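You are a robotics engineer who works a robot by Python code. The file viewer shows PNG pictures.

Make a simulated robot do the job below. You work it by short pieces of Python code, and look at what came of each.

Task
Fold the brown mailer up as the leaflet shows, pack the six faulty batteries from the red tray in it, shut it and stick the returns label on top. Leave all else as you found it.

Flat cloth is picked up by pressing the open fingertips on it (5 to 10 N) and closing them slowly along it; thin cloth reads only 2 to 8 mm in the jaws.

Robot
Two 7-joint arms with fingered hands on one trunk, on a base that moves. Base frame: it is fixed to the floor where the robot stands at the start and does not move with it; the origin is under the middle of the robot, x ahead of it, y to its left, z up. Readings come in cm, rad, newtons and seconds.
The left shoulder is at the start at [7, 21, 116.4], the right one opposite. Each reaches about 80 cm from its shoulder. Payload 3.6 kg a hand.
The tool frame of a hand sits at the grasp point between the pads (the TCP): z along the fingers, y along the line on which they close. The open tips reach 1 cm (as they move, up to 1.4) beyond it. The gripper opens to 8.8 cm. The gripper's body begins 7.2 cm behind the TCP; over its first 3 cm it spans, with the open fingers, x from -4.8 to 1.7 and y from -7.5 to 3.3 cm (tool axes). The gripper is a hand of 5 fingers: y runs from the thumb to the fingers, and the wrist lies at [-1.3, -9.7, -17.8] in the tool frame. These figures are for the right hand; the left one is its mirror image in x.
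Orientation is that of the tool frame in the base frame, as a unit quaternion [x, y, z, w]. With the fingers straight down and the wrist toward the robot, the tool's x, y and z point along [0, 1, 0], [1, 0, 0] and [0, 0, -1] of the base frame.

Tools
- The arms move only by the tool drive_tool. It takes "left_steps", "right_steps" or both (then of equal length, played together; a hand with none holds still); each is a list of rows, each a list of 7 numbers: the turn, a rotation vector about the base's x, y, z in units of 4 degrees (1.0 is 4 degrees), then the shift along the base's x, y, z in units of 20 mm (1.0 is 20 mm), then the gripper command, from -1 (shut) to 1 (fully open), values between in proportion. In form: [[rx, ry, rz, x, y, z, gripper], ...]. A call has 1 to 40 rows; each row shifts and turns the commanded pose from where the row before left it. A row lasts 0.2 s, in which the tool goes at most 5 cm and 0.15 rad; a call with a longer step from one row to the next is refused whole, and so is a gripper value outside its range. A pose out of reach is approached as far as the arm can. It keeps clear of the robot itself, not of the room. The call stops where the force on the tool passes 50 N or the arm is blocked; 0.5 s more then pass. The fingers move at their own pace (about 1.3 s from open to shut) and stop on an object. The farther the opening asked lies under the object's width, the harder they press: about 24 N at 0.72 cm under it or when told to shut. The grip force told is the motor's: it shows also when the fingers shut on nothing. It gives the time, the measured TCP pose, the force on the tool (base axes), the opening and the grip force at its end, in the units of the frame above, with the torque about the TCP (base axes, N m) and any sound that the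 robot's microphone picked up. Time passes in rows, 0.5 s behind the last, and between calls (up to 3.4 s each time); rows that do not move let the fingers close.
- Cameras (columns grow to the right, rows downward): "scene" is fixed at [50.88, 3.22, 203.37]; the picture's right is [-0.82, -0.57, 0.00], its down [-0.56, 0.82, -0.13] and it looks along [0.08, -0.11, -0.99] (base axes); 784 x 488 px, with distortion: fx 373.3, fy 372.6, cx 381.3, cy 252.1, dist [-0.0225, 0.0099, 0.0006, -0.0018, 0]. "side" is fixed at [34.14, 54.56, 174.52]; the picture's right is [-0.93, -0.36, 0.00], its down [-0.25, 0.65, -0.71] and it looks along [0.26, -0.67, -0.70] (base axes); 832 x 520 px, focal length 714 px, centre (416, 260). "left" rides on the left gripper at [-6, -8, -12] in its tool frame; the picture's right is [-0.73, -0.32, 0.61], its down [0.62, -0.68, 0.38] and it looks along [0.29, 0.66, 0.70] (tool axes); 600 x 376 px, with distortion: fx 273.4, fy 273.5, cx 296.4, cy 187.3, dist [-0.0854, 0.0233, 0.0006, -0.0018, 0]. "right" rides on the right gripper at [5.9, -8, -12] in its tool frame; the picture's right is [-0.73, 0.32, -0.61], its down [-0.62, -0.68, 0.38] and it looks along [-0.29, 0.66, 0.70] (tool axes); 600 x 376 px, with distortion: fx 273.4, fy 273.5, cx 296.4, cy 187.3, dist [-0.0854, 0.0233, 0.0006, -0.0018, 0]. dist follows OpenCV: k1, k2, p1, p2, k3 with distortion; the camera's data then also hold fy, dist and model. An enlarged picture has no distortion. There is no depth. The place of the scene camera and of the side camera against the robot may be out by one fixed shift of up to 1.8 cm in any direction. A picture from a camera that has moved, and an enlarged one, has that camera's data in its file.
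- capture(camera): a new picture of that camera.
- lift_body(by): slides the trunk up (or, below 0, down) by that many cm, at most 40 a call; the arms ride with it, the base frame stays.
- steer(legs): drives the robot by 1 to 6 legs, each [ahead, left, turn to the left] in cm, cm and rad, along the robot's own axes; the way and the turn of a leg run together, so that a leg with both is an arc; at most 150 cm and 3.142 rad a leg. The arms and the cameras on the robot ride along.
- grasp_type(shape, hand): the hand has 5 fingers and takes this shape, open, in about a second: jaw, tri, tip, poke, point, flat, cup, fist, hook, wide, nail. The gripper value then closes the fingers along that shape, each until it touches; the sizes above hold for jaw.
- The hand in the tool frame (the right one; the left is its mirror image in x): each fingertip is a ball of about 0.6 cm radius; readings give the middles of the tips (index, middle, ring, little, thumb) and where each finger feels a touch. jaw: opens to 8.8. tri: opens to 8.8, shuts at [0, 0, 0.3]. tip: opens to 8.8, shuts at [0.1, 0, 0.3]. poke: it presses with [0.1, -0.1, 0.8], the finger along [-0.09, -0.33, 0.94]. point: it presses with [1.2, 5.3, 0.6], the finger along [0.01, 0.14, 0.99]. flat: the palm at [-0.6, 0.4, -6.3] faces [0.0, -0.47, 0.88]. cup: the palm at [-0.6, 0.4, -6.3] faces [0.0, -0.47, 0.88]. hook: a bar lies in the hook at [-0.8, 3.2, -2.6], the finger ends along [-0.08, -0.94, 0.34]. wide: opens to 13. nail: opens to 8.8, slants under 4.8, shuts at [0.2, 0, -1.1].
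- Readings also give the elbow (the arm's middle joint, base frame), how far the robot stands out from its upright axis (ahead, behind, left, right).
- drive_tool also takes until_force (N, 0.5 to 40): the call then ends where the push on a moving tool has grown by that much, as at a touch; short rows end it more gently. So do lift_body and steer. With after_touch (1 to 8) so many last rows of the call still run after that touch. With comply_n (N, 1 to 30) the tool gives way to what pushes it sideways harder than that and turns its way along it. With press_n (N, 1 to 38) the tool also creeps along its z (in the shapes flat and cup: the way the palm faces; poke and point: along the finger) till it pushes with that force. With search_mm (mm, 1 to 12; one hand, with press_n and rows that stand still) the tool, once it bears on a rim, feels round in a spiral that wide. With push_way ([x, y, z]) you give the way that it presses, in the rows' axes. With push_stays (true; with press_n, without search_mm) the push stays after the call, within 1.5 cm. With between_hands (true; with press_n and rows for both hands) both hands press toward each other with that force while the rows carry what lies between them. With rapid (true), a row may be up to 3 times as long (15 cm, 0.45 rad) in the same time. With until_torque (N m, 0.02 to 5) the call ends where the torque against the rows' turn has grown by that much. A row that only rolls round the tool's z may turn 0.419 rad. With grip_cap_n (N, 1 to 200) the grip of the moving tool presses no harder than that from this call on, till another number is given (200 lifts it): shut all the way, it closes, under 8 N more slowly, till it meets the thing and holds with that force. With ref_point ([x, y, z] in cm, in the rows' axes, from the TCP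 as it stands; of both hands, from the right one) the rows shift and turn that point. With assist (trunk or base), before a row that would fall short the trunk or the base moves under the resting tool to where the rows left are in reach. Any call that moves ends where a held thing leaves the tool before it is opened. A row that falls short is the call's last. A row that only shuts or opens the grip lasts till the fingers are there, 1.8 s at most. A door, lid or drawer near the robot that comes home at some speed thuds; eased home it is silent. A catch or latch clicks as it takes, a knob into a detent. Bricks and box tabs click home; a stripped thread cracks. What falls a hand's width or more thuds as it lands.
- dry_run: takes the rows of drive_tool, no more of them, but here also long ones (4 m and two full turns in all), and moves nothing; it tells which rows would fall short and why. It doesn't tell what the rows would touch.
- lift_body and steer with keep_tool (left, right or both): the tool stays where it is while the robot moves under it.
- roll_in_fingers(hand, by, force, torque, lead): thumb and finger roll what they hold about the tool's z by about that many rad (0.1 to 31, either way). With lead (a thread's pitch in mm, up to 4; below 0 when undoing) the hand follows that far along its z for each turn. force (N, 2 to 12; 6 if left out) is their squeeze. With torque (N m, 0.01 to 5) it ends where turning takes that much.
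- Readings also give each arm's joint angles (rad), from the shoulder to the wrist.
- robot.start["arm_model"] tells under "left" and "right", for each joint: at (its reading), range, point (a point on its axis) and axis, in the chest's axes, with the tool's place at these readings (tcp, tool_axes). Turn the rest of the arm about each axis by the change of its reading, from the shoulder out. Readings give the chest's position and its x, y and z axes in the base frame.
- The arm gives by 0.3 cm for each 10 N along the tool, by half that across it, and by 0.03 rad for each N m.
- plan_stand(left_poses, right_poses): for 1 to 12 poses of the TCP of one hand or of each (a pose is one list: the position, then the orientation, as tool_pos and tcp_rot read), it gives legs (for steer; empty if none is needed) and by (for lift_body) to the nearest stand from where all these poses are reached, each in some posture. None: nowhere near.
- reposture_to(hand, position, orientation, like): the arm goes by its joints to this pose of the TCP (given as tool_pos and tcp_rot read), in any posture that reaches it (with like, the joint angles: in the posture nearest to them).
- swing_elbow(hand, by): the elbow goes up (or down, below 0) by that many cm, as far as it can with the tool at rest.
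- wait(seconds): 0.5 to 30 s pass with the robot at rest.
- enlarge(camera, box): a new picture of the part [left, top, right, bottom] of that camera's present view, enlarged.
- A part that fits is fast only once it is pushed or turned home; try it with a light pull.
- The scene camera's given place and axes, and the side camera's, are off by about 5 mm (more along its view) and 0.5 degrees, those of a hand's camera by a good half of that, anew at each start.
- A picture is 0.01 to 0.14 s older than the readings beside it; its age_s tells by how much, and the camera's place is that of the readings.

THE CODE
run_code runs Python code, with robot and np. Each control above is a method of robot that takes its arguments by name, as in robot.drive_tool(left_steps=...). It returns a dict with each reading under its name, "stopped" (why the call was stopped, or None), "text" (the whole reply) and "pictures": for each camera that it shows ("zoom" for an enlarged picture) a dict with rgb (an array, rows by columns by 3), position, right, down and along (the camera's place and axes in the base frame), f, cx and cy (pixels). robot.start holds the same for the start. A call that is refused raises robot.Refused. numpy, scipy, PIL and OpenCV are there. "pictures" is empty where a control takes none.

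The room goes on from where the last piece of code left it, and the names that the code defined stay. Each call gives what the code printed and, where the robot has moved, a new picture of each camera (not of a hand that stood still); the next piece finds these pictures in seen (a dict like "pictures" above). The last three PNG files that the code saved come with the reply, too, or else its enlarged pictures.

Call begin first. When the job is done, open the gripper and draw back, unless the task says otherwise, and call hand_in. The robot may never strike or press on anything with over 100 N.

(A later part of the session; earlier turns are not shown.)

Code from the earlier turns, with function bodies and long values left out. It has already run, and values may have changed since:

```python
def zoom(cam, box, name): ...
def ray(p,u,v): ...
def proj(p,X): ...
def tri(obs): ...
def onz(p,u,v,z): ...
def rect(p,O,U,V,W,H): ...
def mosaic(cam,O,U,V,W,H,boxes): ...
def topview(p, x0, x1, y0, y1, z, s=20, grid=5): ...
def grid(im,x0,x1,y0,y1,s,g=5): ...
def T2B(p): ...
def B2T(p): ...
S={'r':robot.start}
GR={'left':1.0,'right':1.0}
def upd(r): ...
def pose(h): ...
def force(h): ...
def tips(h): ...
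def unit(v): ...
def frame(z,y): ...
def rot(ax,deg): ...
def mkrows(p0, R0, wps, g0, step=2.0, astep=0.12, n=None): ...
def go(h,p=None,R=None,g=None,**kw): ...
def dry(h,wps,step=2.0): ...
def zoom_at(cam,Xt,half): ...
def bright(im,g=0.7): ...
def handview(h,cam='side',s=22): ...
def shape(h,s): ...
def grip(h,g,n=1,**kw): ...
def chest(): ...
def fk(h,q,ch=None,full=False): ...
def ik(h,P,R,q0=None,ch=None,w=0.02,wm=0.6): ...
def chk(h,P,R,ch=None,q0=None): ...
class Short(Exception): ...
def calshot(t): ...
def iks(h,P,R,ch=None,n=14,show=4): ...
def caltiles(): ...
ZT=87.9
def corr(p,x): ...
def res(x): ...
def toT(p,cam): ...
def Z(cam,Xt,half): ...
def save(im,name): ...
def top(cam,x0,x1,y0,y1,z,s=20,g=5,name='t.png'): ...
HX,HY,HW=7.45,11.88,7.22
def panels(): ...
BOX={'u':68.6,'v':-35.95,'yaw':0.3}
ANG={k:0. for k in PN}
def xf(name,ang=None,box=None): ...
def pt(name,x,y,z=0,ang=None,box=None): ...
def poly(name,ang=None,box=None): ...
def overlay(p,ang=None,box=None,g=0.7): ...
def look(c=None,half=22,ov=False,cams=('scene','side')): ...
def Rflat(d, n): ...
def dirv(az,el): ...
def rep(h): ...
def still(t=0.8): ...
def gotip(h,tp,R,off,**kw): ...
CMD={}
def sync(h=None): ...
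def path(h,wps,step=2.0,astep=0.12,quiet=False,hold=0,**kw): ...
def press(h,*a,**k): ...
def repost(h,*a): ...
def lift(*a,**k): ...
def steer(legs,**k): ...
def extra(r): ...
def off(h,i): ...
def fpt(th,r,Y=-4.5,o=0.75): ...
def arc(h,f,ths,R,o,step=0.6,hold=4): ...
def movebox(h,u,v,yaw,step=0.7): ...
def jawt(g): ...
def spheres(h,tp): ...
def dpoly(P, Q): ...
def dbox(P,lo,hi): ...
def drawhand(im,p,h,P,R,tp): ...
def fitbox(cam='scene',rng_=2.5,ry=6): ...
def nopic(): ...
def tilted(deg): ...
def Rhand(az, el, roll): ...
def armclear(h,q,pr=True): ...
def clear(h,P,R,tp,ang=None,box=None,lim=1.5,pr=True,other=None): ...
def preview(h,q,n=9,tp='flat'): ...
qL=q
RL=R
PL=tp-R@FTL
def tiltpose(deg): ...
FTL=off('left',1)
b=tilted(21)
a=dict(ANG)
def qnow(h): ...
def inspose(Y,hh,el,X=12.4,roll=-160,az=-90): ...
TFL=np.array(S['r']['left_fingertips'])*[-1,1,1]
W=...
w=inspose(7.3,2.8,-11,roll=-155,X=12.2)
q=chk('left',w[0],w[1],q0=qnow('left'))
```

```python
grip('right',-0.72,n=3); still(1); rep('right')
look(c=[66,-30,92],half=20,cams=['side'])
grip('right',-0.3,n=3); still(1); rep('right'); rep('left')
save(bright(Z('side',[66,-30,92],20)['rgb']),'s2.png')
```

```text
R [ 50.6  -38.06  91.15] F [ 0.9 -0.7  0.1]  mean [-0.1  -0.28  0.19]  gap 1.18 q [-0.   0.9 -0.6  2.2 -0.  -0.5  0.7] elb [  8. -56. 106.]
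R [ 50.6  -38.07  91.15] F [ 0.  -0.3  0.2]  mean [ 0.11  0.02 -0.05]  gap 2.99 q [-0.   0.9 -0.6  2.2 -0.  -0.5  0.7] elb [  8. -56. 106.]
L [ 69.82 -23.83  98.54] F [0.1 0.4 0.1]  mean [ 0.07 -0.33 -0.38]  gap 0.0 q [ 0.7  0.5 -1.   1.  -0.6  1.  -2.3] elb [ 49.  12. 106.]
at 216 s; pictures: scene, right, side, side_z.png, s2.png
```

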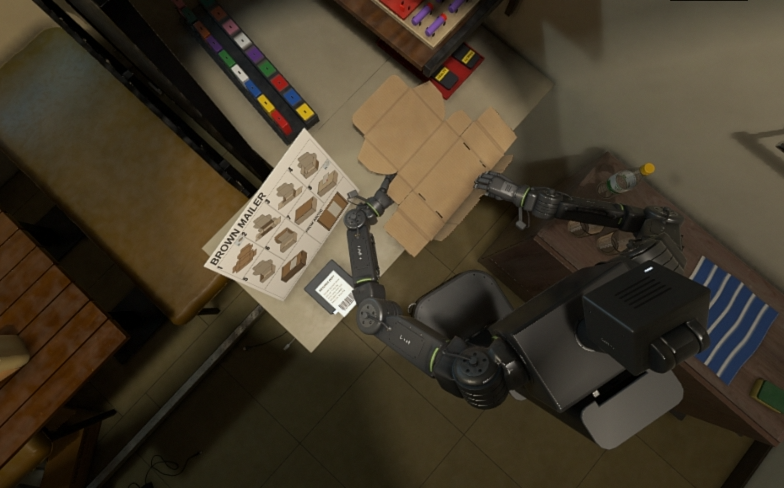

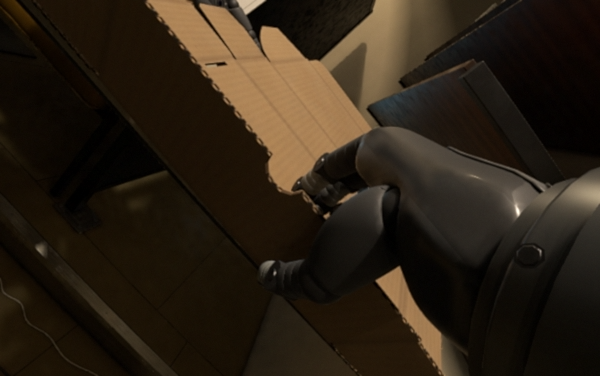

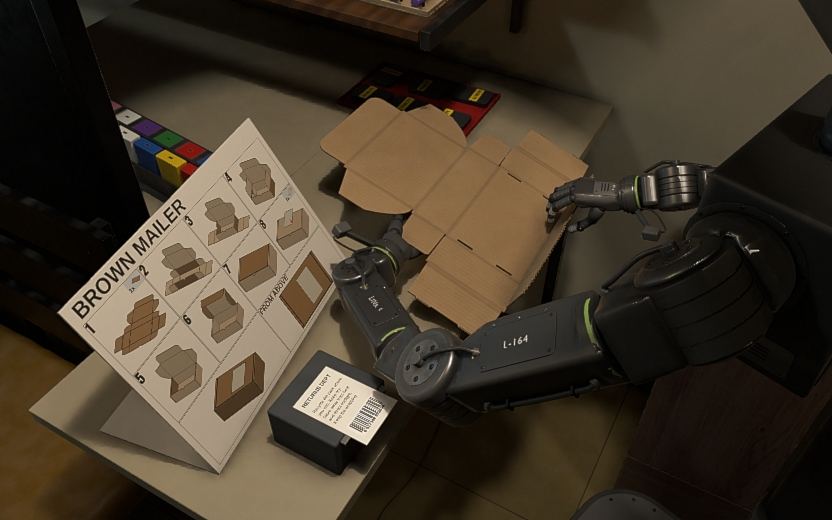

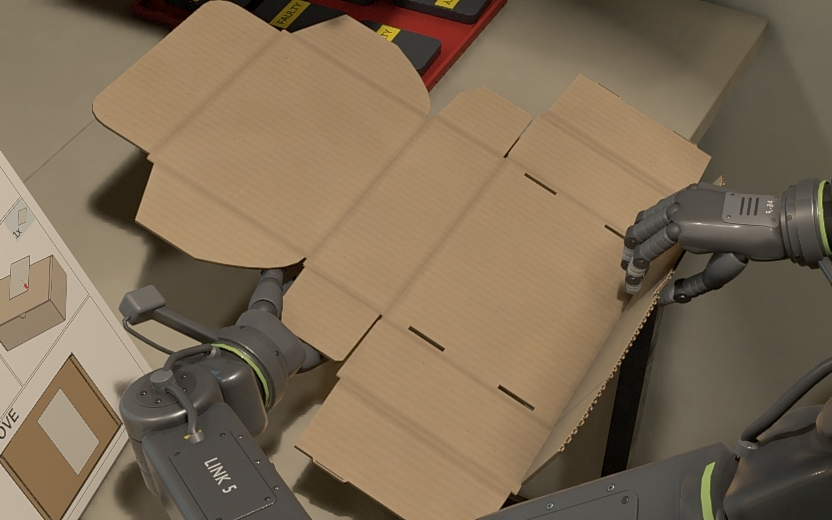

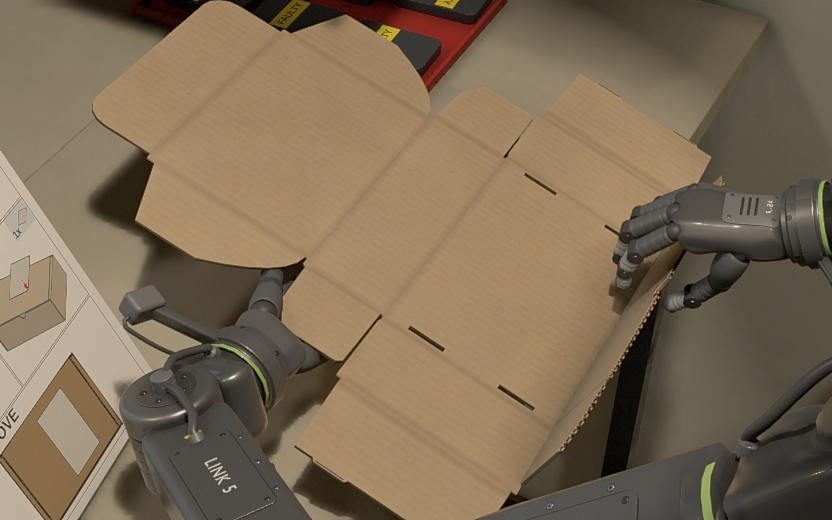

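```python
p0,R0=CMD['right']
go('right',p0-R0[:,2]*5.5)
Rhold=frame([0.08,0,-1],[1,0.15,0])
path('right',[([52,-35,102],frame([0.3,0,-1],[1,0.1,0]),None),([61.7,-28.3,97],Rhold,None)],step=2.5)
grip('right',-1,grip_cap_n=12)
go('right',[61.7,-28.3,92.3])
go('right',[62.0,-28.3,90.3],step=0.3,hold=2); rep('left')
look(c=[66,-30,92],half=20,cams=['side'])
r=go('right',[62.3,-28.3,88.4],step=0.2,until_force=16); rep('left')
save(bright(Z('side',[66,-30,92],20)['rgb']),'s2.png')
```

```text
R [ 47.81 -38.37  96.03] F [ 0.3  0.7 -0.7]   gap 3.0 q [-0.1  1.  -0.5  2.4 -0.  -0.6  0.8] elb [  6. -58. 109.]
R [ 61.69 -28.57  97.  ] F [ 0.7 -0.4  0. ]   gap 3.0 q [ 0.8  0.5 -1.   1.9  0.5 -1.3  0.7] elb [ 30. -51. 107.]
R [ 61.69 -28.43  92.13] F [-0.2 -0.9  0.5]   gap 0.02 q [ 0.7  0.5 -1.   1.8  0.4 -1.2  0.7] elb [ 29. -50. 105.]
R [ 61.92 -28.47  90.7 ] F [-1.5  1.8 11.7]  mean [ 0.22 -0.44 11.02]  touch I gap 0.02 q [ 0.7  0.5 -1.1  1.8  0.4 -1.1  0.7] elb [ 28. -50. 105.]
L [ 69.8  -23.75  98.5 ] F [ 0.3 -0.5 -4.8]  mean [ 0.18  0.58 -4.45]  touch T gap 0.0 q [ 0.7  0.5 -0.9  1.  -0.6  1.  -2.3] elb [ 49.  12. 106.]
STOPPED: stopped in row 10 (right hand): the force on the tool changed by as much as was asked; the commanded pose now 
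R [ 62.07 -28.38  89.97] F [-0.6 -1.2 10.2]   touch T gap 0.02 q [ 0.7  0.5 -1.1  1.8  0.4 -1.1  0.7] elb [ 28. -50. 105.]
L [ 69.97 -23.61  98.19] F [ 2.9  3.1 -2.8]   touch LT gap 0.0 q [ 0.7  0.5 -0.9  1.  -0.6  1.  -2.3] elb [ 48.  12. 106.]
at 229 s; pictures: scene, right, left, side, side_z.png, s2.png
```

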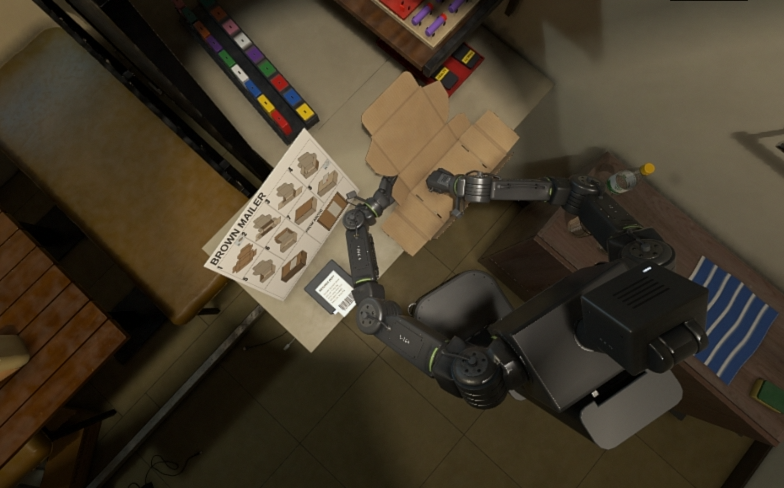

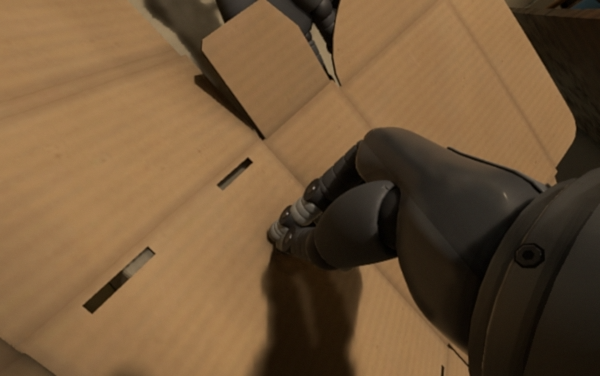

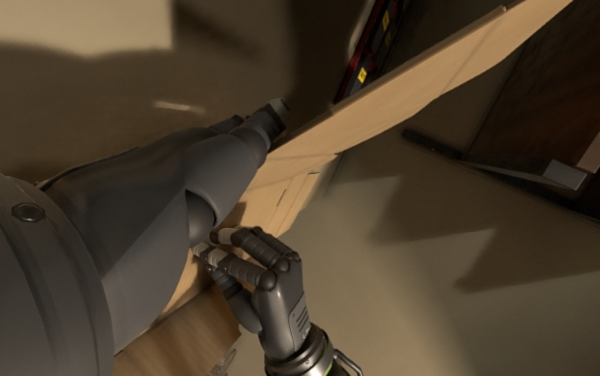

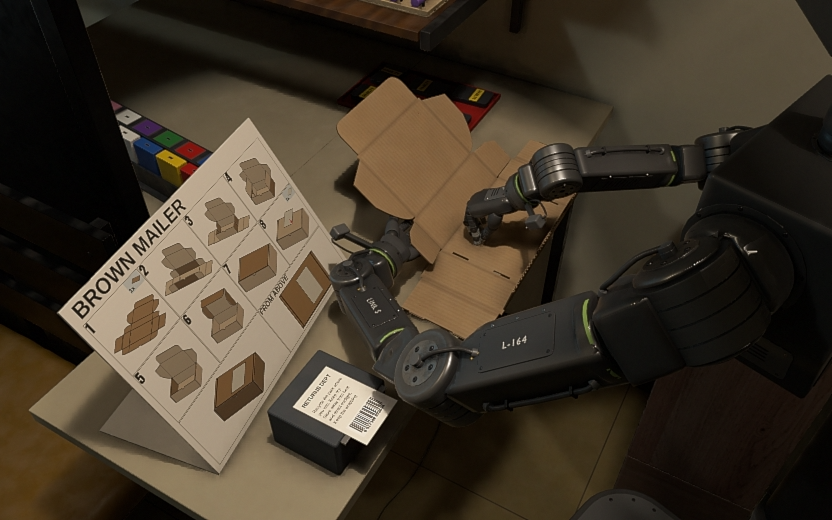

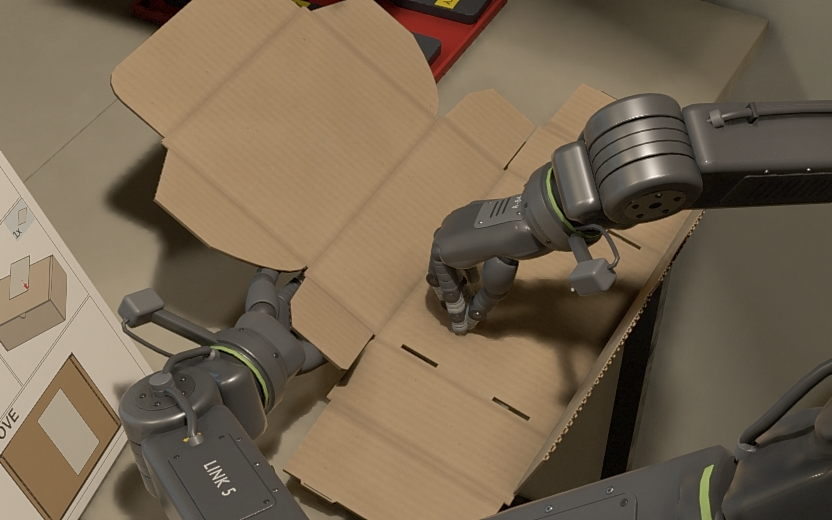

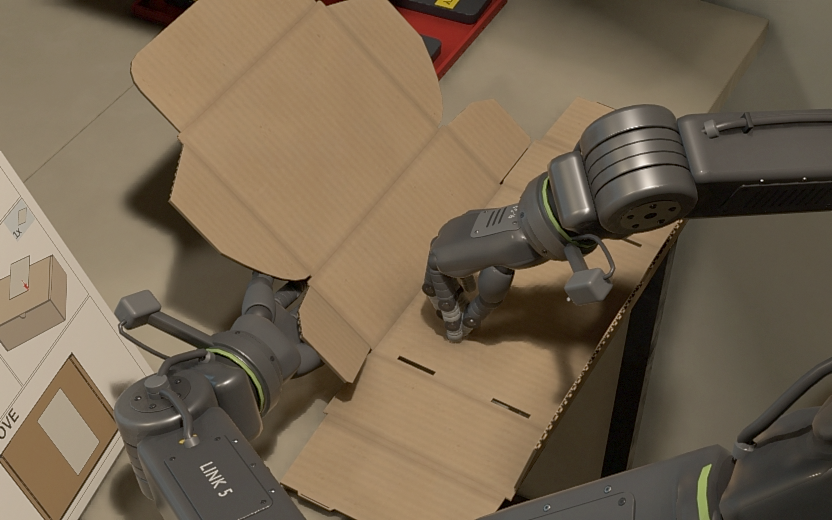

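```python
print((tips('left')-[BOX['u'],BOX['v'],ZT]).round(1), S['r']['left_touch'])
def bpose(th,az,el,r=5.7,Y=7.3,o=1.2,droll=0):
    a=dict(ANG); a['B']=th
    R=rot([0,0,1],BOX['yaw'])@Rhand(az,el,-180+th+droll); return (pt('B',HX+r,Y,-o,a)-R@FTL,R,None)
q=qnow('left')
for th,az,el,dr in [(45,-91,-10,0),(55,-93,-10,0),(70,-97,-11,0),(85,-102,-13,0),(100,-104,-17,0),(122,-102,-25,0)]:
    w=bpose(th,az,el,droll=dr); a=dict(ANG); a['B']=th
    q=chk('left',w[0],w[1],q0=q); armclear('left',q); clear('left',w[0],w[1],TFL,a,other=(*pose('right'),'jaw0')); 
    print('   right:',end=''); clear('right',pose('right')[0]-[0,0,0.9],pose('right')[1],'jaw0',a)
```

```text
[[14.1  8.2  3.6]
 [12.5  7.6  2.4]
 [10.8  8.4  2. ]
 [ 9.  10.6  1.6]
 [16.  11.5  6.2]] [None, None, None, [4.59, 5.27, -3.75], [-2.57, 1.47, -5.01]]
left err 0.00 minmarg 0.38 j6 q [ 0.7   0.45 -0.89  0.99 -0.66  1.03 -2.61] elb [ 48.  12. 106.] wr [71. -3. 96.]
    arm {'disp': 1.8, 'leaf': 4.6, 'table': 3.4}
    table:1.2/L B:-0.6/L L:-0.4/Tt Bel:-0.8/M Dl:-0.5/Tt
   right:    table:0.1/Tt base:-0.1/Tt
left err 0.00 minmarg 0.30 j7 q [ 0.65  0.42 -0.77  1.01 -0.83  1.11 -2.7 ] elb [ 47.  11. 105.] wr [71. -3. 97.]
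    arm {'disp': 1.7, 'leaf': 4.7, 'table': 4.0}
    B:-0.6/Lt L:-0.6/Tt Bel:-0.9/palm Dl:-0.7/Tt
   right:    table:0.1/Tt base:-0.1/Tt
left err 0.01 minmarg 0.13 j7 q [ 0.63  0.39 -0.66  1.03 -1.01  1.23 -2.87] elb [ 47.  11. 104.] wr [72. -3. 98.]
    arm {'disp': 2.0, 'leaf': 4.9}
    B:-0.5/Lt L:-0.5/Tt Bel:-1.0/palm Dl:-0.6/T
   right:    table:0.1/Tt base:-0.1/Tt
left err 0.61 minmarg 0.00 j6 q [ 0.58  0.3  -0.42  1.08 -1.33  1.41 -3.  ] elb [ 46.   9. 103.] wr [72. -4. 99.]
    arm {'disp': 2.5}
    B:0.0/Lt L:-0.0/Tt Bel:0.2/Lt Dl:-1.1/T other:2.9/Mt
   right:    table:0.1/Tt base:-0.1/Tt
left err 2.83 minmarg 0.00 j7 q [ 0.51  0.32 -0.4   1.31 -1.53  1.41 -3.  ] elb [ 45.  10. 102.] wr [ 70.  -4. 103.]
    arm {'disp': 2.9}
    B:0.3/It L:0.2/It Bel:0.5/Lt Dl:-0.3/T other:1.4/It
   right:    table:0.1/Tt base:-0.1/Tt B:0.5/R L:0.7/M
left err 4.63 minmarg 0.00 j7 q [ 0.64  0.6  -0.84  1.6  -1.57  1.06 -3.  ] elb [ 47.  17. 106.] wr [ 65.  -6. 107.]
    arm {}
    B:0.4/It L:0.3/It Bel:0.9/Lt Dl:0.6/T other:-0.8/It
   right:    table:0.1/Tt base:-0.1/Tt B:-0.9/M L:-1.5/palm T:-0.7/wrist
at 229 s; pictures: none, as the robot has not moved
```

```python
q=qnow('left'); WB=[]
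for th,az,el,dr in [(45,-88,-11,-8),(55,-86,-11,-10),(70,-82,-13,-12),(85,-80,-16,-12),(100,-78,-22,-15),(122,-76,-30,-18)]:
    w=bpose(th,az,el,droll=dr,o=1.6,r=6); a=dict(ANG); a['B']=th; WB.append(w)
    q=chk('left',w[0],w[1],q0=q); armclear('left',q); clear('left',w[0],w[1],TFL,a,other=(*pose('right'),'jaw0'))
def dry(h,wps):
    if h not in CMD: sync(h)
    p0,R0=CMD[h]; rows=mkrows(p0,R0,wps,GR[h],100,1.0)
    print(robot.dry_run(**{h+'_steps':rows})['text'])
dry('left',WB)
```

```text
left err 0.00 minmarg 0.50 j6 q [ 0.69  0.48 -0.92  1.05 -0.62  0.92 -2.47] elb [ 48.  13. 106.] wr [70. -4. 97.]
    arm {'disp': 1.9, 'table': 3.9}
    B:-0.6/L L:-0.2/Tt Bel:-0.9/M Dl:-0.5/T
left err 0.00 minmarg 0.45 j7 q [ 0.65  0.52 -0.91  1.18 -0.66  0.84 -2.55] elb [ 47.  14. 105.] wr [69. -4. 97.]
    arm {'disp': 1.7, 'table': 4.6}
    B:-0.4/L L:-0.1/Tt Bel:-0.8/M Dl:-0.6/T
left err 0.00 minmarg 0.38 j7 q [ 0.61  0.59 -0.93  1.38 -0.77  0.66 -2.63] elb [ 46.  17. 105.] wr [66. -4. 99.]
    arm {'disp': 2.0}
    B:-0.5/R L:-0.2/M Bel:-0.8/L Dl:-0.6/T other:3.2/Lt
left err 0.00 minmarg 0.33 j7 q [ 0.62  0.66 -1.    1.53 -0.93  0.54 -2.67] elb [ 46.  18. 106.] wr [ 64.  -5. 101.]
    arm {'disp': 3.0}
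    B:-0.4/R L:-0.3/M Bel:-0.8/L Dl:-0.8/I other:2.6/Lt
left err 0.00 minmarg 0.52 j7 q [ 0.75  0.74 -1.19  1.68 -1.21  0.41 -2.48] elb [ 48.  20. 109.] wr [ 62.  -6. 103.]
    arm {}
    B:-0.3/R L:-0.2/T Bel:-0.8/L Dl:-1.2/palm other:1.8/Rt
left err 0.00 minmarg 0.69 j4 q [ 0.79  0.76 -1.24  1.82 -1.78  0.5  -2.16] elb [ 49.  20. 110.] wr [ 59.  -7. 106.]
    arm {}
    B:-0.3/Lt L:0.7/T Bel:-0.6/L Dl:-1.1/T other:-0.4/It
every row is in reach
left fingertips at the last pose, as now bent (base frame): [[60.6, -36.2, 95.7], [61.2, -36.0, 93.7], [61.3, -34.4, 92.5], [61.3, -31.6, 91.8], [58.8, -34.1, 99.3]]
at 229 s; pictures: scene, side
```

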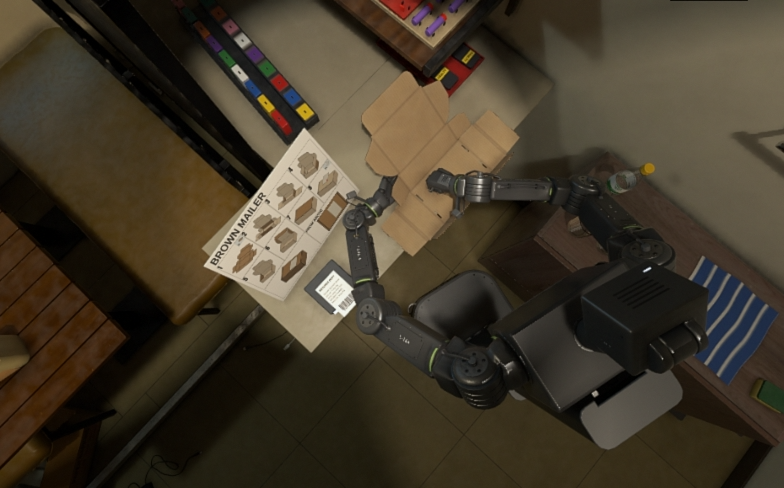

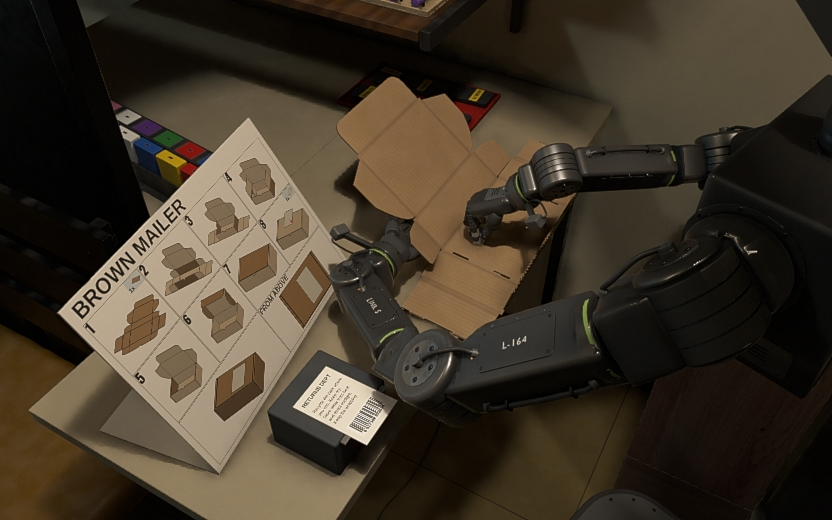

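```python
path('left',WB[:1],step=0.4,astep=0.05,hold=2); rep('right')
press('right',18,rows=6)
press('right',18,rows=3); rep('left')
path('left',WB[1:3],step=0.4,astep=0.05,hold=3); rep('right'); armclear('left',qnow('left'))
look(c=[66,-32,98],half=22)
```

```text
L [ 68.78 -23.51  98.12] F [ 2.2  1.8 -2. ]  mean [ 1.14  0.98 -2.54]  touch T gap 0.0 q [ 0.7  0.5 -0.9  1.  -0.6  0.9 -2.5] elb [ 48.  13. 106.]
R [ 61.93 -28.4   89.78] F [-0.9  0.1  7.7]  mean [-1.64  0.12  7.95]  gap 0.02 q [ 0.7  0.5 -1.1  1.8  0.4 -1.1  0.7] elb [ 28. -50. 105.]
R [ 61.94 -28.4   89.3 ] F [-3.1 -0.2 14.2]  mean [-2.86 -0.28 13.31]  touch T gap 0.02 q [ 0.7  0.5 -1.1  1.8  0.4 -1.1  0.7] elb [ 28. -49. 105.]
R [ 61.96 -28.37  89.27] F [-2.3  0.1 19.6]  mean [-1.44 -0.87 16.88]  touch T gap 0.02 q [ 0.7  0.5 -1.1  1.8  0.3 -1.1  0.7] elb [ 28. -49. 104.]
L [ 68.83 -23.44  98.1 ] F [ 1.6  2.  -3.6]  mean [ 1.86  1.61 -3.66]  touch LT gap 0.0 q [ 0.7  0.5 -0.9  1.  -0.6  0.9 -2.5] elb [ 48.  13. 105.]
L [ 64.83 -23.95  98.37] F [ 6.2  4.3 -6. ]  mean [ 5.66  3.98 -7.35]  touch LT gap 0.0 q [ 0.6  0.6 -0.9  1.4 -0.8  0.7 -2.7] elb [ 46.  17. 105.]
R [ 62.04 -28.26  89.23] F [-2.9 -1.2 17.1]  mean [-2.91 -1.02 17.39]  gap 0.02 q [ 0.7  0.5 -1.1  1.8  0.3 -1.1  0.7] elb [ 28. -49. 104.]
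    arm {'disp': 1.5}
at 237 s; pictures: scene, right, left, side, scene_z.png, side_z.png
```

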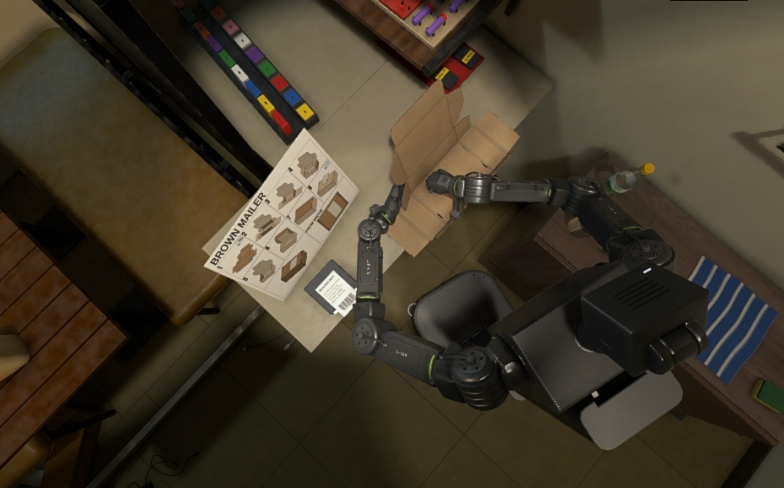

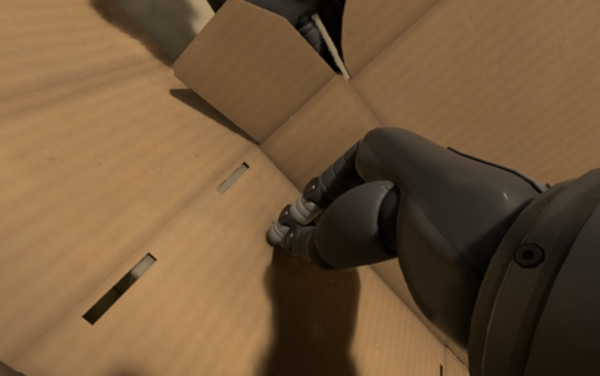

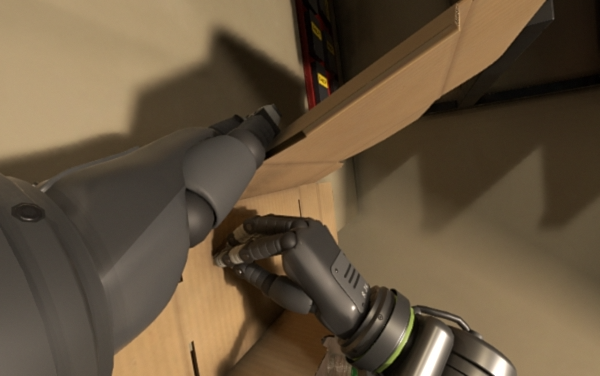

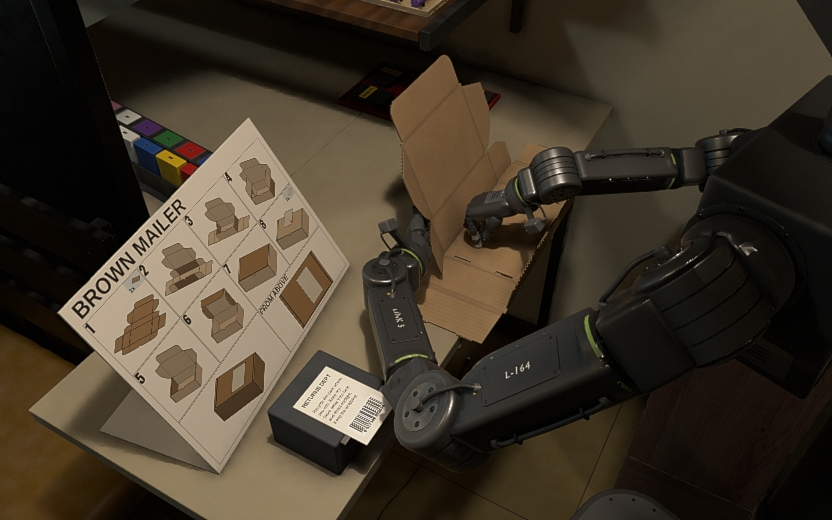

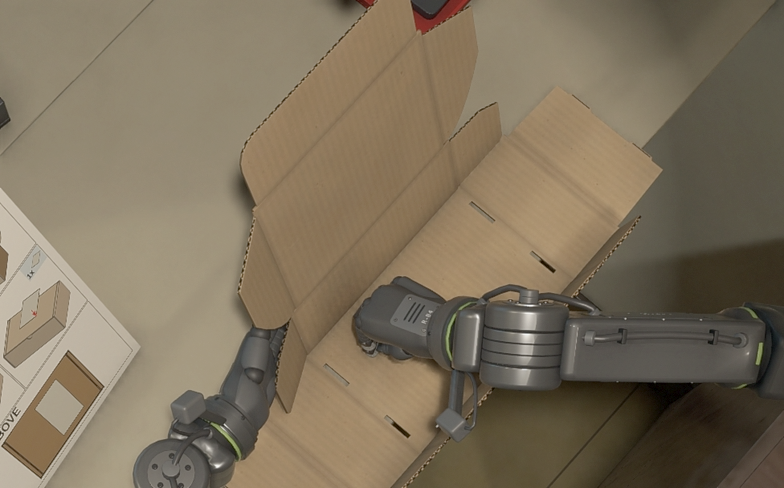

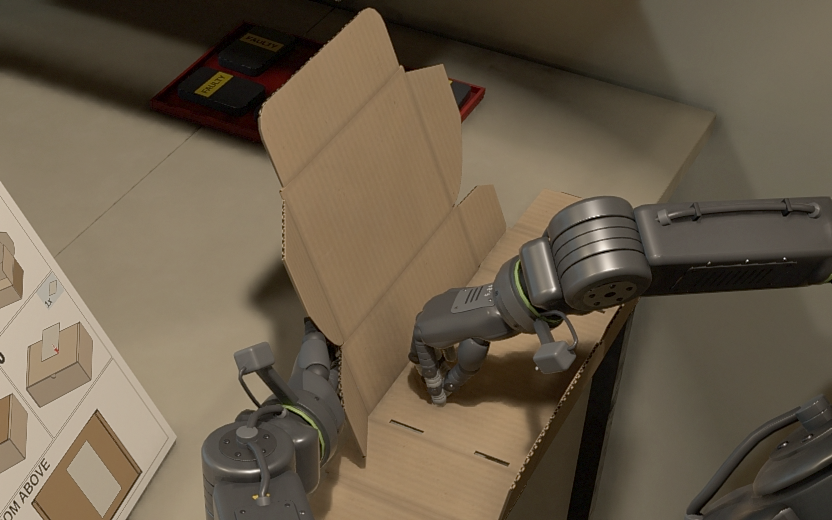

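```python
fitbox()
p,R=pose('left')
for t in S['r']['left_touch']:
    if t is not None: print((p+R@np.array(t)-[BOX['u'],BOX['v'],ZT]).round(1))
print((tips('left')-[BOX['u'],BOX['v'],ZT]).round(1))
ANG.update(B=68,L=0,Bel=25,F=78)
look(c=[66,-32,98],half=20,ov=True)
```

```text
box [ 59.19 -35.17   0.34] slots [0.89 0.9  0.9  0.92]
[ 8.6 11.6  3.1]
[10.2 15.2 11. ]
[[12.7  8.6  6.7]
 [12.   8.1  4.8]
 [10.7  8.9  3.6]
 [ 9.  10.9  2.6]
 [12.4 11.6  9.7]]
at 237 s; pictures: scene_z.png, side_z.png
```

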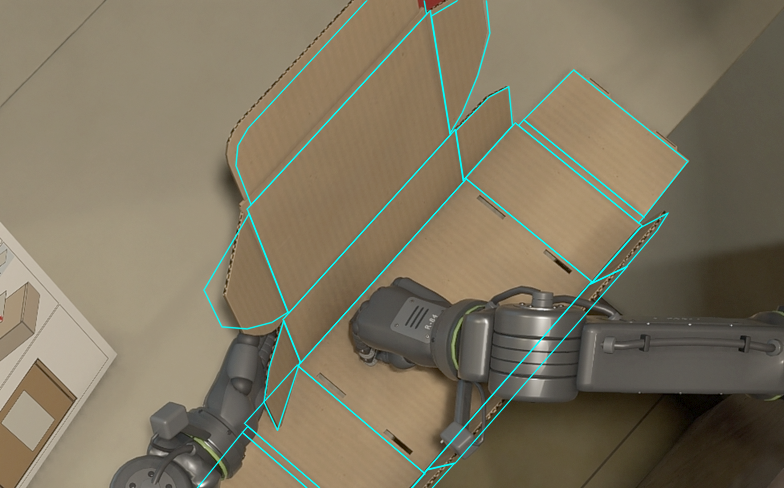

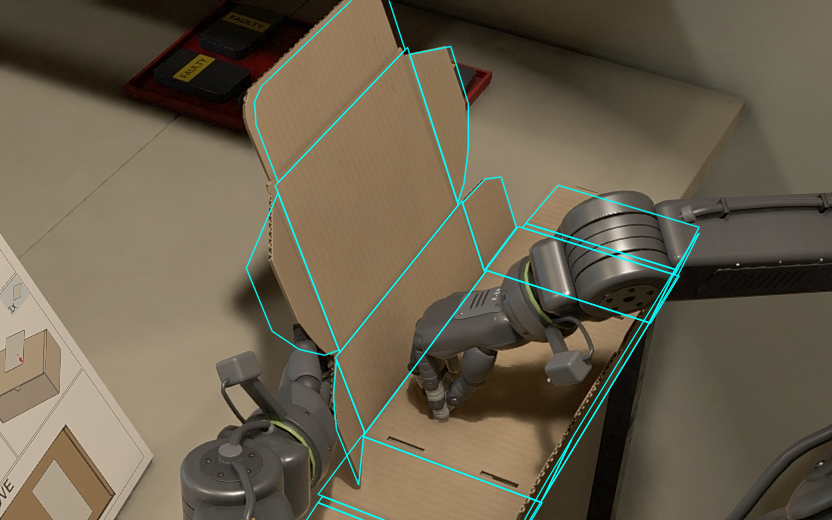

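```python
def signed(h,P,R,tp,name,ang,sel):
    nm,Q,r=spheres(h,tp); Q=np.asarray(P)+Q@R.T; Rr,t=xf(name,ang); L=(Q-t)@Rr
    m=sel(L); d=(-L[:,2]-r-0.12); i=np.argmin(np.where(m,d,99)); return d[i],nm[i],L[i]
def bpose2(th,az,el,r,dr,Y=6.5,pr=True):
    a=dict(ANG); a['B']=th
    w=bpose(th,az,el,r=r,Y=Y,o=3,droll=dr)
    d,n,L=signed('left',w[0],w[1],TFL,'B',a,lambda L:(L[:,1]<11.9)&(L[:,0]<HX+HW+0.3))
    if pr: print(th,'contact',n,(L-[HX,0,0]).round(1),'o',round(3-d,1))
    return bpose(th,az,el,r=r,Y=Y,o=3-d,droll=dr)
q=qnow('left'); WB=[]
for th,az,el,dr in [(70,-86,-13,-22),(79,-86,-14,-22),(88,-86,-16,-22),(100,-85,-20,-22),(112,-84,-24,-22),(123,-83,-28,-22)]:
    w=bpose2(th,az,el,7.8,dr); a=dict(ANG); a.update(B=th,Bel=20); WB.append(w)
    q=chk('left',w[0],w[1],q0=q); armclear('left',q); clear('left',w[0],w[1],TFL,a,other=(*pose('right'),'jaw0'))
path('left',WB[:3],step=0.4,astep=0.05,hold=3); rep('right'); armclear('left',qnow('left'))
ANG.update(B=88)
look(c=[64,-32,100],half=22,ov=True)
```

```text
70 contact Lt [ 5.6  9.3 -0.2] o 3.5
left err 0.00 minmarg 0.51 j7 q [ 0.71  0.52 -0.94  1.21 -0.72  0.81 -2.49] elb [ 48.  14. 107.] wr [ 70.  -5. 100.]
    arm {'disp': 3.7}
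    B:0.0/Lt L:1.1/Lt Bel:0.6/L Dl:-1.2/T other:3.9/Lt
79 contact Lt [ 5.7  9.5 -0.3] o 3.5
left err 0.00 minmarg 0.45 j7 q [ 0.7   0.56 -0.95  1.31 -0.79  0.77 -2.55] elb [ 48.  15. 107.] wr [ 69.  -5. 101.]
    arm {'disp': 4.1}
    B:-0.0/Lt L:1.0/Lt Bel:0.7/L Dl:-1.0/T other:3.3/Lt
88 contact Lt [ 5.8  9.7 -0.4] o 3.4
left err 0.00 minmarg 0.41 j7 q [ 0.71  0.61 -0.99  1.41 -0.87  0.72 -2.59] elb [ 48.  16. 107.] wr [ 67.  -5. 103.]
    arm {'disp': 4.8}
    B:-0.0/Lt L:0.8/Lt Bel:0.6/L Dl:-1.0/T other:2.6/Lt
100 contact Lt [ 6.2 10.  -0.5] o 3.2
left err 0.00 minmarg 0.43 j7 q [ 0.75  0.67 -1.07  1.56 -1.04  0.63 -2.58] elb [ 48.  18. 109.] wr [ 65.  -6. 105.]
    arm {}
    B:0.0/Lt L:0.6/Lt Bel:0.6/L Dl:-0.7/T other:1.7/Lt
112 contact Lt [ 6.5 10.3 -0.8] o 2.9
left err 0.00 minmarg 0.48 j7 q [ 0.8   0.73 -1.17  1.68 -1.23  0.57 -2.52] elb [ 49.  19. 110.] wr [ 63.  -6. 106.]
    arm {}
    B:-0.0/Lt L:0.3/Lt Bel:0.6/L Dl:0.0/T other:0.7/Rt
123 contact Lt [ 6.7 10.5 -1.2] o 2.6
left err 0.00 minmarg 0.57 j7 q [ 0.85  0.76 -1.25  1.78 -1.46  0.55 -2.43] elb [ 49.  20. 111.] wr [ 61.  -7. 107.]
    arm {}
    B:0.0/Lt L:0.2/Lt Bel:0.5/Lt Dl:0.3/Lt other:-1.0/Mt
L [ 63.81 -24.74 100.52] F [ 2.2 -0.2 -1.5]  mean [ 2.6   0.12 -1.43]  touch LT gap 0.0 q [ 0.7  0.6 -1.   1.4 -0.9  0.7 -2.6] elb [ 48.  16. 107.]
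R [ 62.02 -28.38  89.22] F [ 1.9  0.4 17.8]  mean [-0.19  0.28 18.26]  touch M gap 0.02 q [ 0.7  0.4 -1.1  1.8  0.3 -1.1  0.7] elb [ 28. -49. 104.]
    arm {'disp': 4.4}
at 243 s; pictures: scene, left, side, scene_z.png, side_z.png
```

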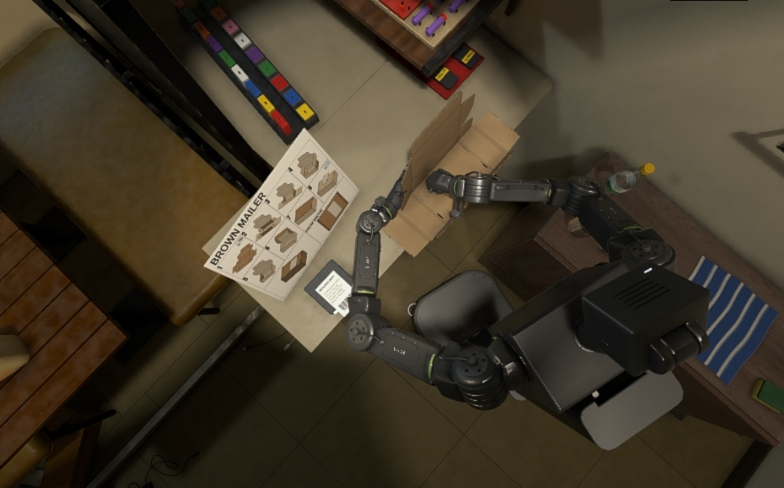

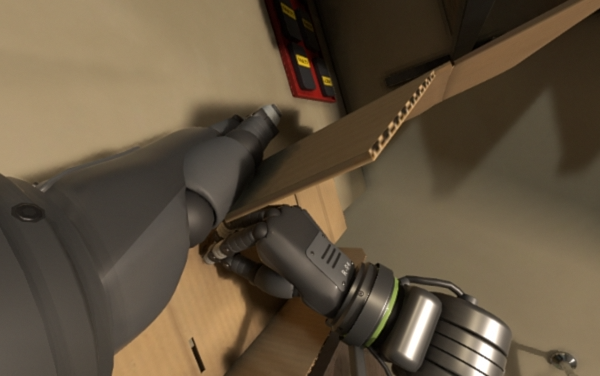

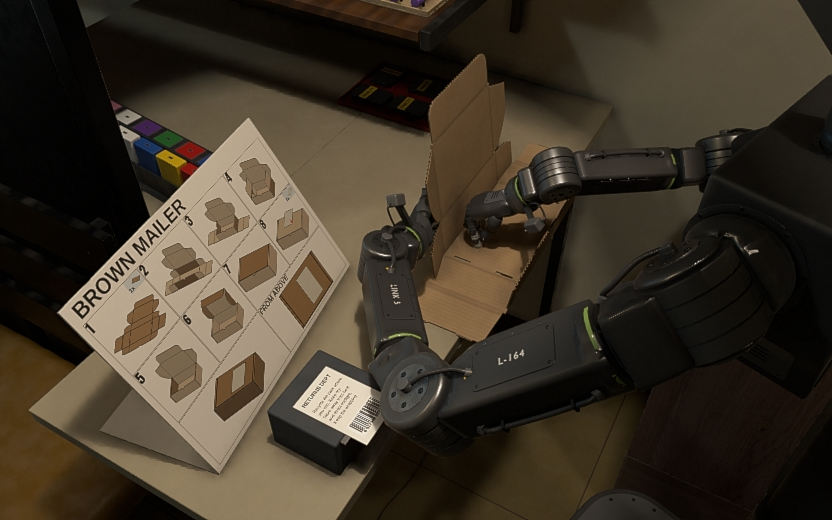

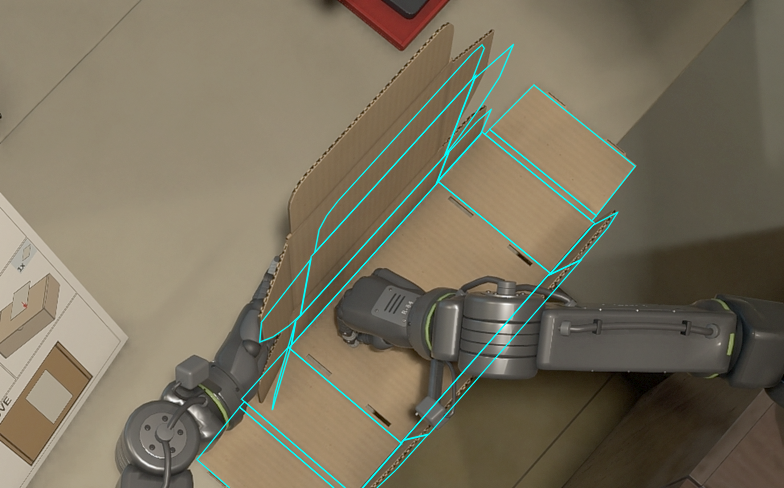

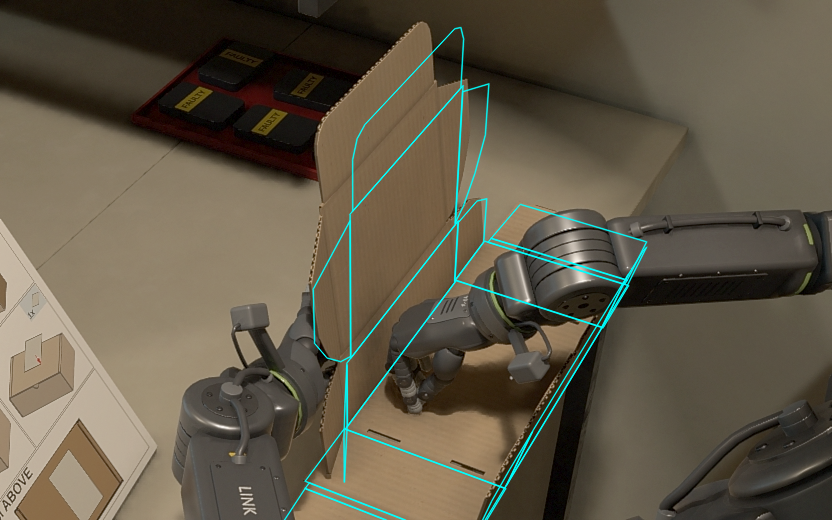

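```python
w50=bpose2(52,-86,-13,7.8,-18); print(clear('left',w50[0],w50[1],TFL,pr=False)['leaf'])
path('left',[WB[1],WB[0],w50],step=0.7,hold=2)
sync('right'); p0,R0=CMD['right']
go('right',p0+[0,0,1.5])
fitbox()
Ph=pt('base',-1.3,5.5); Ph[2]=90.3
a=dict(ANG); a.update(B=124,L=0,Bel=10,F=78); clear('right',Ph-[0,0,1.2],Rhold,'jaw0',a,lim=3)
go('right',Ph,Rhold)
go('right',Ph-[0,0,2],step=0.2,until_force=4)
press('right',20,rows=6)
WB=[bpose2(th,az,el,7.6,-22,pr=False) for th,az,el in [(70,-86,-13),(88,-86,-16),(100,-85,-20),(112,-84,-24),(122,-83,-28),(128,-83,-30)]]
path('left',WB[:4],step=0.6,astep=0.05,hold=3); rep('right')
ANG.update(B=107,Bel=10)
look(c=[60,-32,100],half=22,ov=True)
```

```text
52 contact Lt [ 5.2  9.1 -0.3] o 3.4
(5.9, 'wrist')
L [ 70.64 -24.99  99.28] F [ 0.2 -0.1  0. ]  mean [ 0.21 -0.01 -0.05]  gap 0.0 q [ 0.8  0.5 -1.   1.  -0.6  0.9 -2.4] elb [ 49.  12. 107.]
R [ 61.79 -28.45  89.68] F [-0.1  0.6  0.3]   gap 0.02 q [ 0.7  0.5 -1.1  1.8  0.4 -1.1  0.7] elb [ 28. -50. 105.]
box [ 59.11 -35.21   0.63] slots [0.9  0.93 0.87 0.91]
    table:0.1/Tt base:-0.1/Tt B:1.2/R L:0.1/palm T:1.3/wrist
R [ 57.65 -29.9   89.38] F [ 0.3 -0.2 -0.5]   gap 0.02 q [ 0.6  0.6 -1.1  1.9  0.3 -1.2  0.7] elb [ 25. -52. 104.]
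STOPPED: stopped in row 3 (right hand): the force on the tool changed by as much as was asked; the commanded pose now l
R [ 57.68 -29.87  89.34] F [0.4 0.6 1.7]   gap 0.02 q [ 0.6  0.6 -1.1  1.9  0.3 -1.2  0.7] elb [ 25. -52. 104.]
R [ 57.85 -29.98  89.22] F [ 1.9 -1.4 19.1]  mean [ 1.52 -0.96 15.96]  touch M gap 0.02 q [ 0.6  0.6 -1.1  1.9  0.3 -1.1  0.7] elb [ 25. -52. 104.]
L [ 58.9  -24.84  98.86] F [ 4.9 -1.  -0.4]  mean [6.71 1.05 0.2 ]  touch LT gap 0.0 q [ 0.8  0.7 -1.2  1.7 -1.2  0.6 -2.6] elb [ 49.  19. 110.]
R [ 57.72 -29.61  89.16] F [-1.9  1.1 19. ]  mean [-1.85  1.08 20.85]  touch T gap 0.02 q [ 0.6  0.6 -1.1  1.9  0.3 -1.1  0.7] elb [ 25. -52. 104.]
at 259 s; pictures: scene, right, left, side, scene_z.png, side_z.png
```

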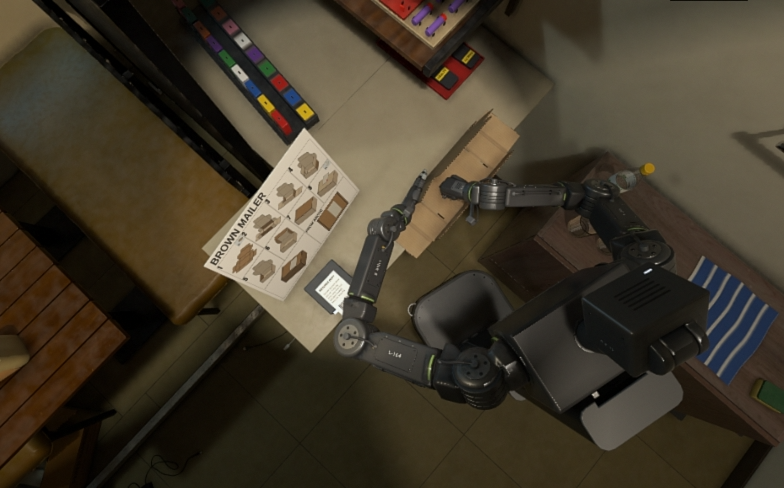

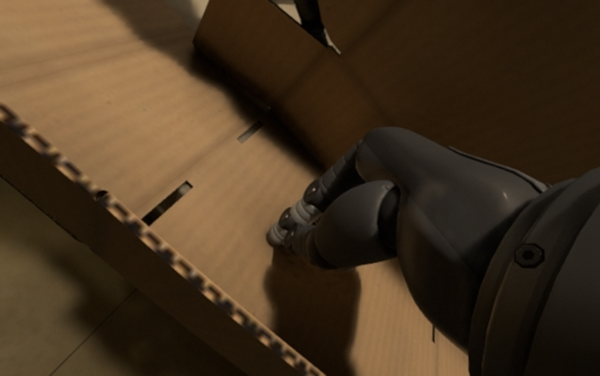

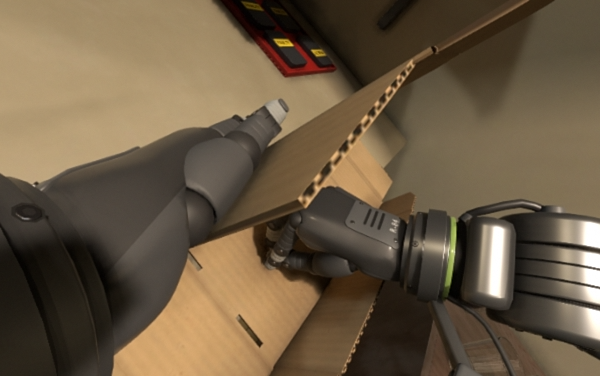

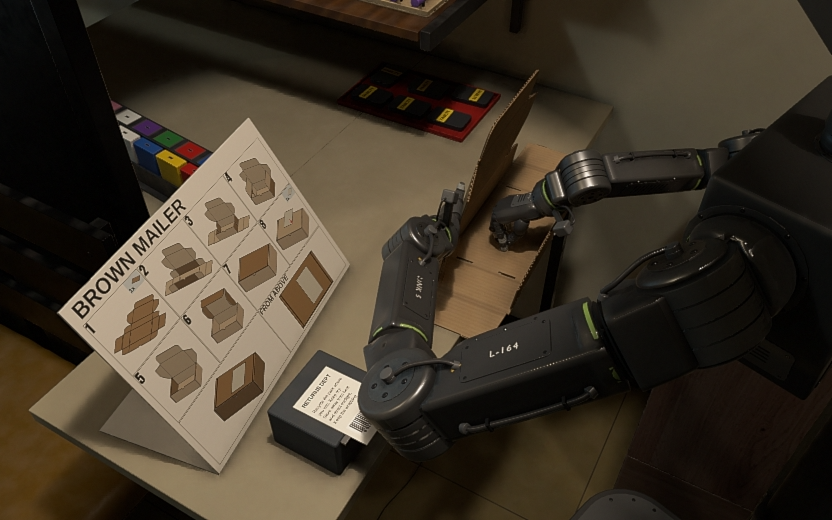

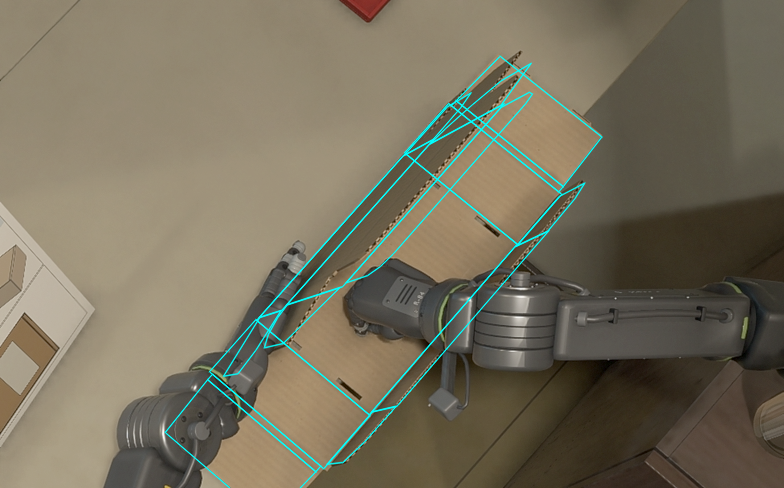

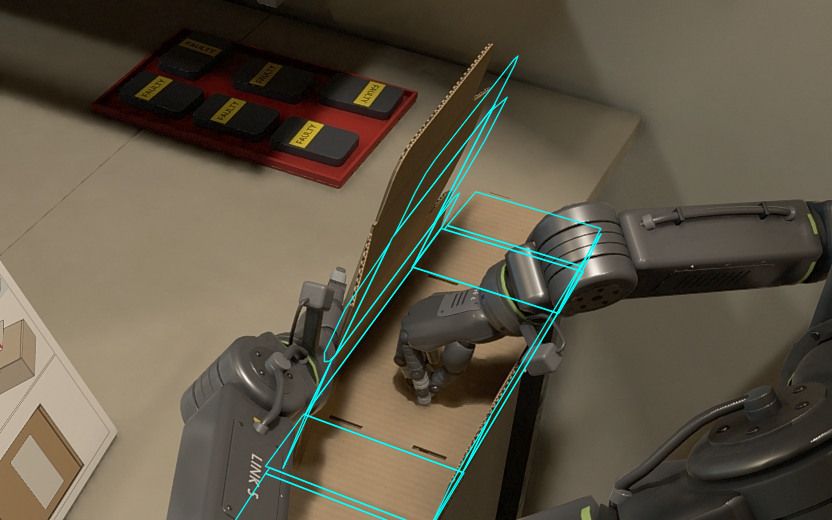

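```python
q=qnow('left'); WB=[]
for th,az,el,dr in [(110,-92,-34,-18),(120,-91,-37,-18),(128,-90,-40,-18),(133,-90,-41,-18)]:
    w=bpose2(th,az,el,6.6,dr); a=dict(ANG); a.update(B=th,Bel=0); WB.append(w)
    q=chk('left',w[0],w[1],q0=q); armclear('left',q); clear('left',w[0],w[1],TFL,a,other=(*pose('right'),'jaw0'))
dry('left',WB)
nopic()
```

```text
110 contact Lt [ 5.6 10.8 -1.7] o 2.0
left err 0.00 minmarg 0.49 j7 q [ 0.95  0.68 -1.25  1.59 -1.26  0.78 -2.51] elb [ 51.  17. 112.] wr [ 65.  -8. 108.]
    arm {}
    B:-0.0/Lt L:1.0/Lt Bel:0.3/Lt Dl:0.7/T
120 contact Lt [ 5.7 10.9 -2.1] o 1.6
left err 0.00 minmarg 0.49 j7 q [ 0.98  0.7  -1.3   1.66 -1.39  0.77 -2.51] elb [ 51.  18. 113.] wr [ 64.  -9. 109.]
    arm {}
    B:-0.0/Lt L:1.0/Lt Bel:0.2/Lt Dl:1.2/Lt other:2.7/It
128 contact Lt [ 5.7 10.9 -2.5] o 1.3
left err 0.00 minmarg 0.50 j7 q [ 1.    0.7  -1.35  1.72 -1.51  0.78 -2.5 ] elb [ 52.  18. 113.] wr [ 62.  -9. 109.]
    arm {}
    B:-0.0/Lt L:0.7/Mt Bel:0.2/Lt Dl:1.1/Lt other:1.4/It
133 contact Lt [ 5.6 10.9 -2.7] o 1.1
left err 0.00 minmarg 0.46 j7 q [ 1.01  0.7  -1.37  1.73 -1.55  0.78 -2.54] elb [ 52.  18. 113.] wr [ 62. -10. 109.]
    arm {}
    B:0.0/Lt L:0.5/Mt Bel:0.2/Lt Dl:1.2/Lt other:0.5/It
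every row is in reach
left fingertips at the last pose, as now bent (base frame): [[57.5, -36.8, 95.1], [58.5, -36.6, 93.2], [59.3, -35.0, 92.5], [60.2, -32.2, 92.4], [55.8, -35.0, 98.8]]
at 259 s; pictures: scene, side, n.png
```

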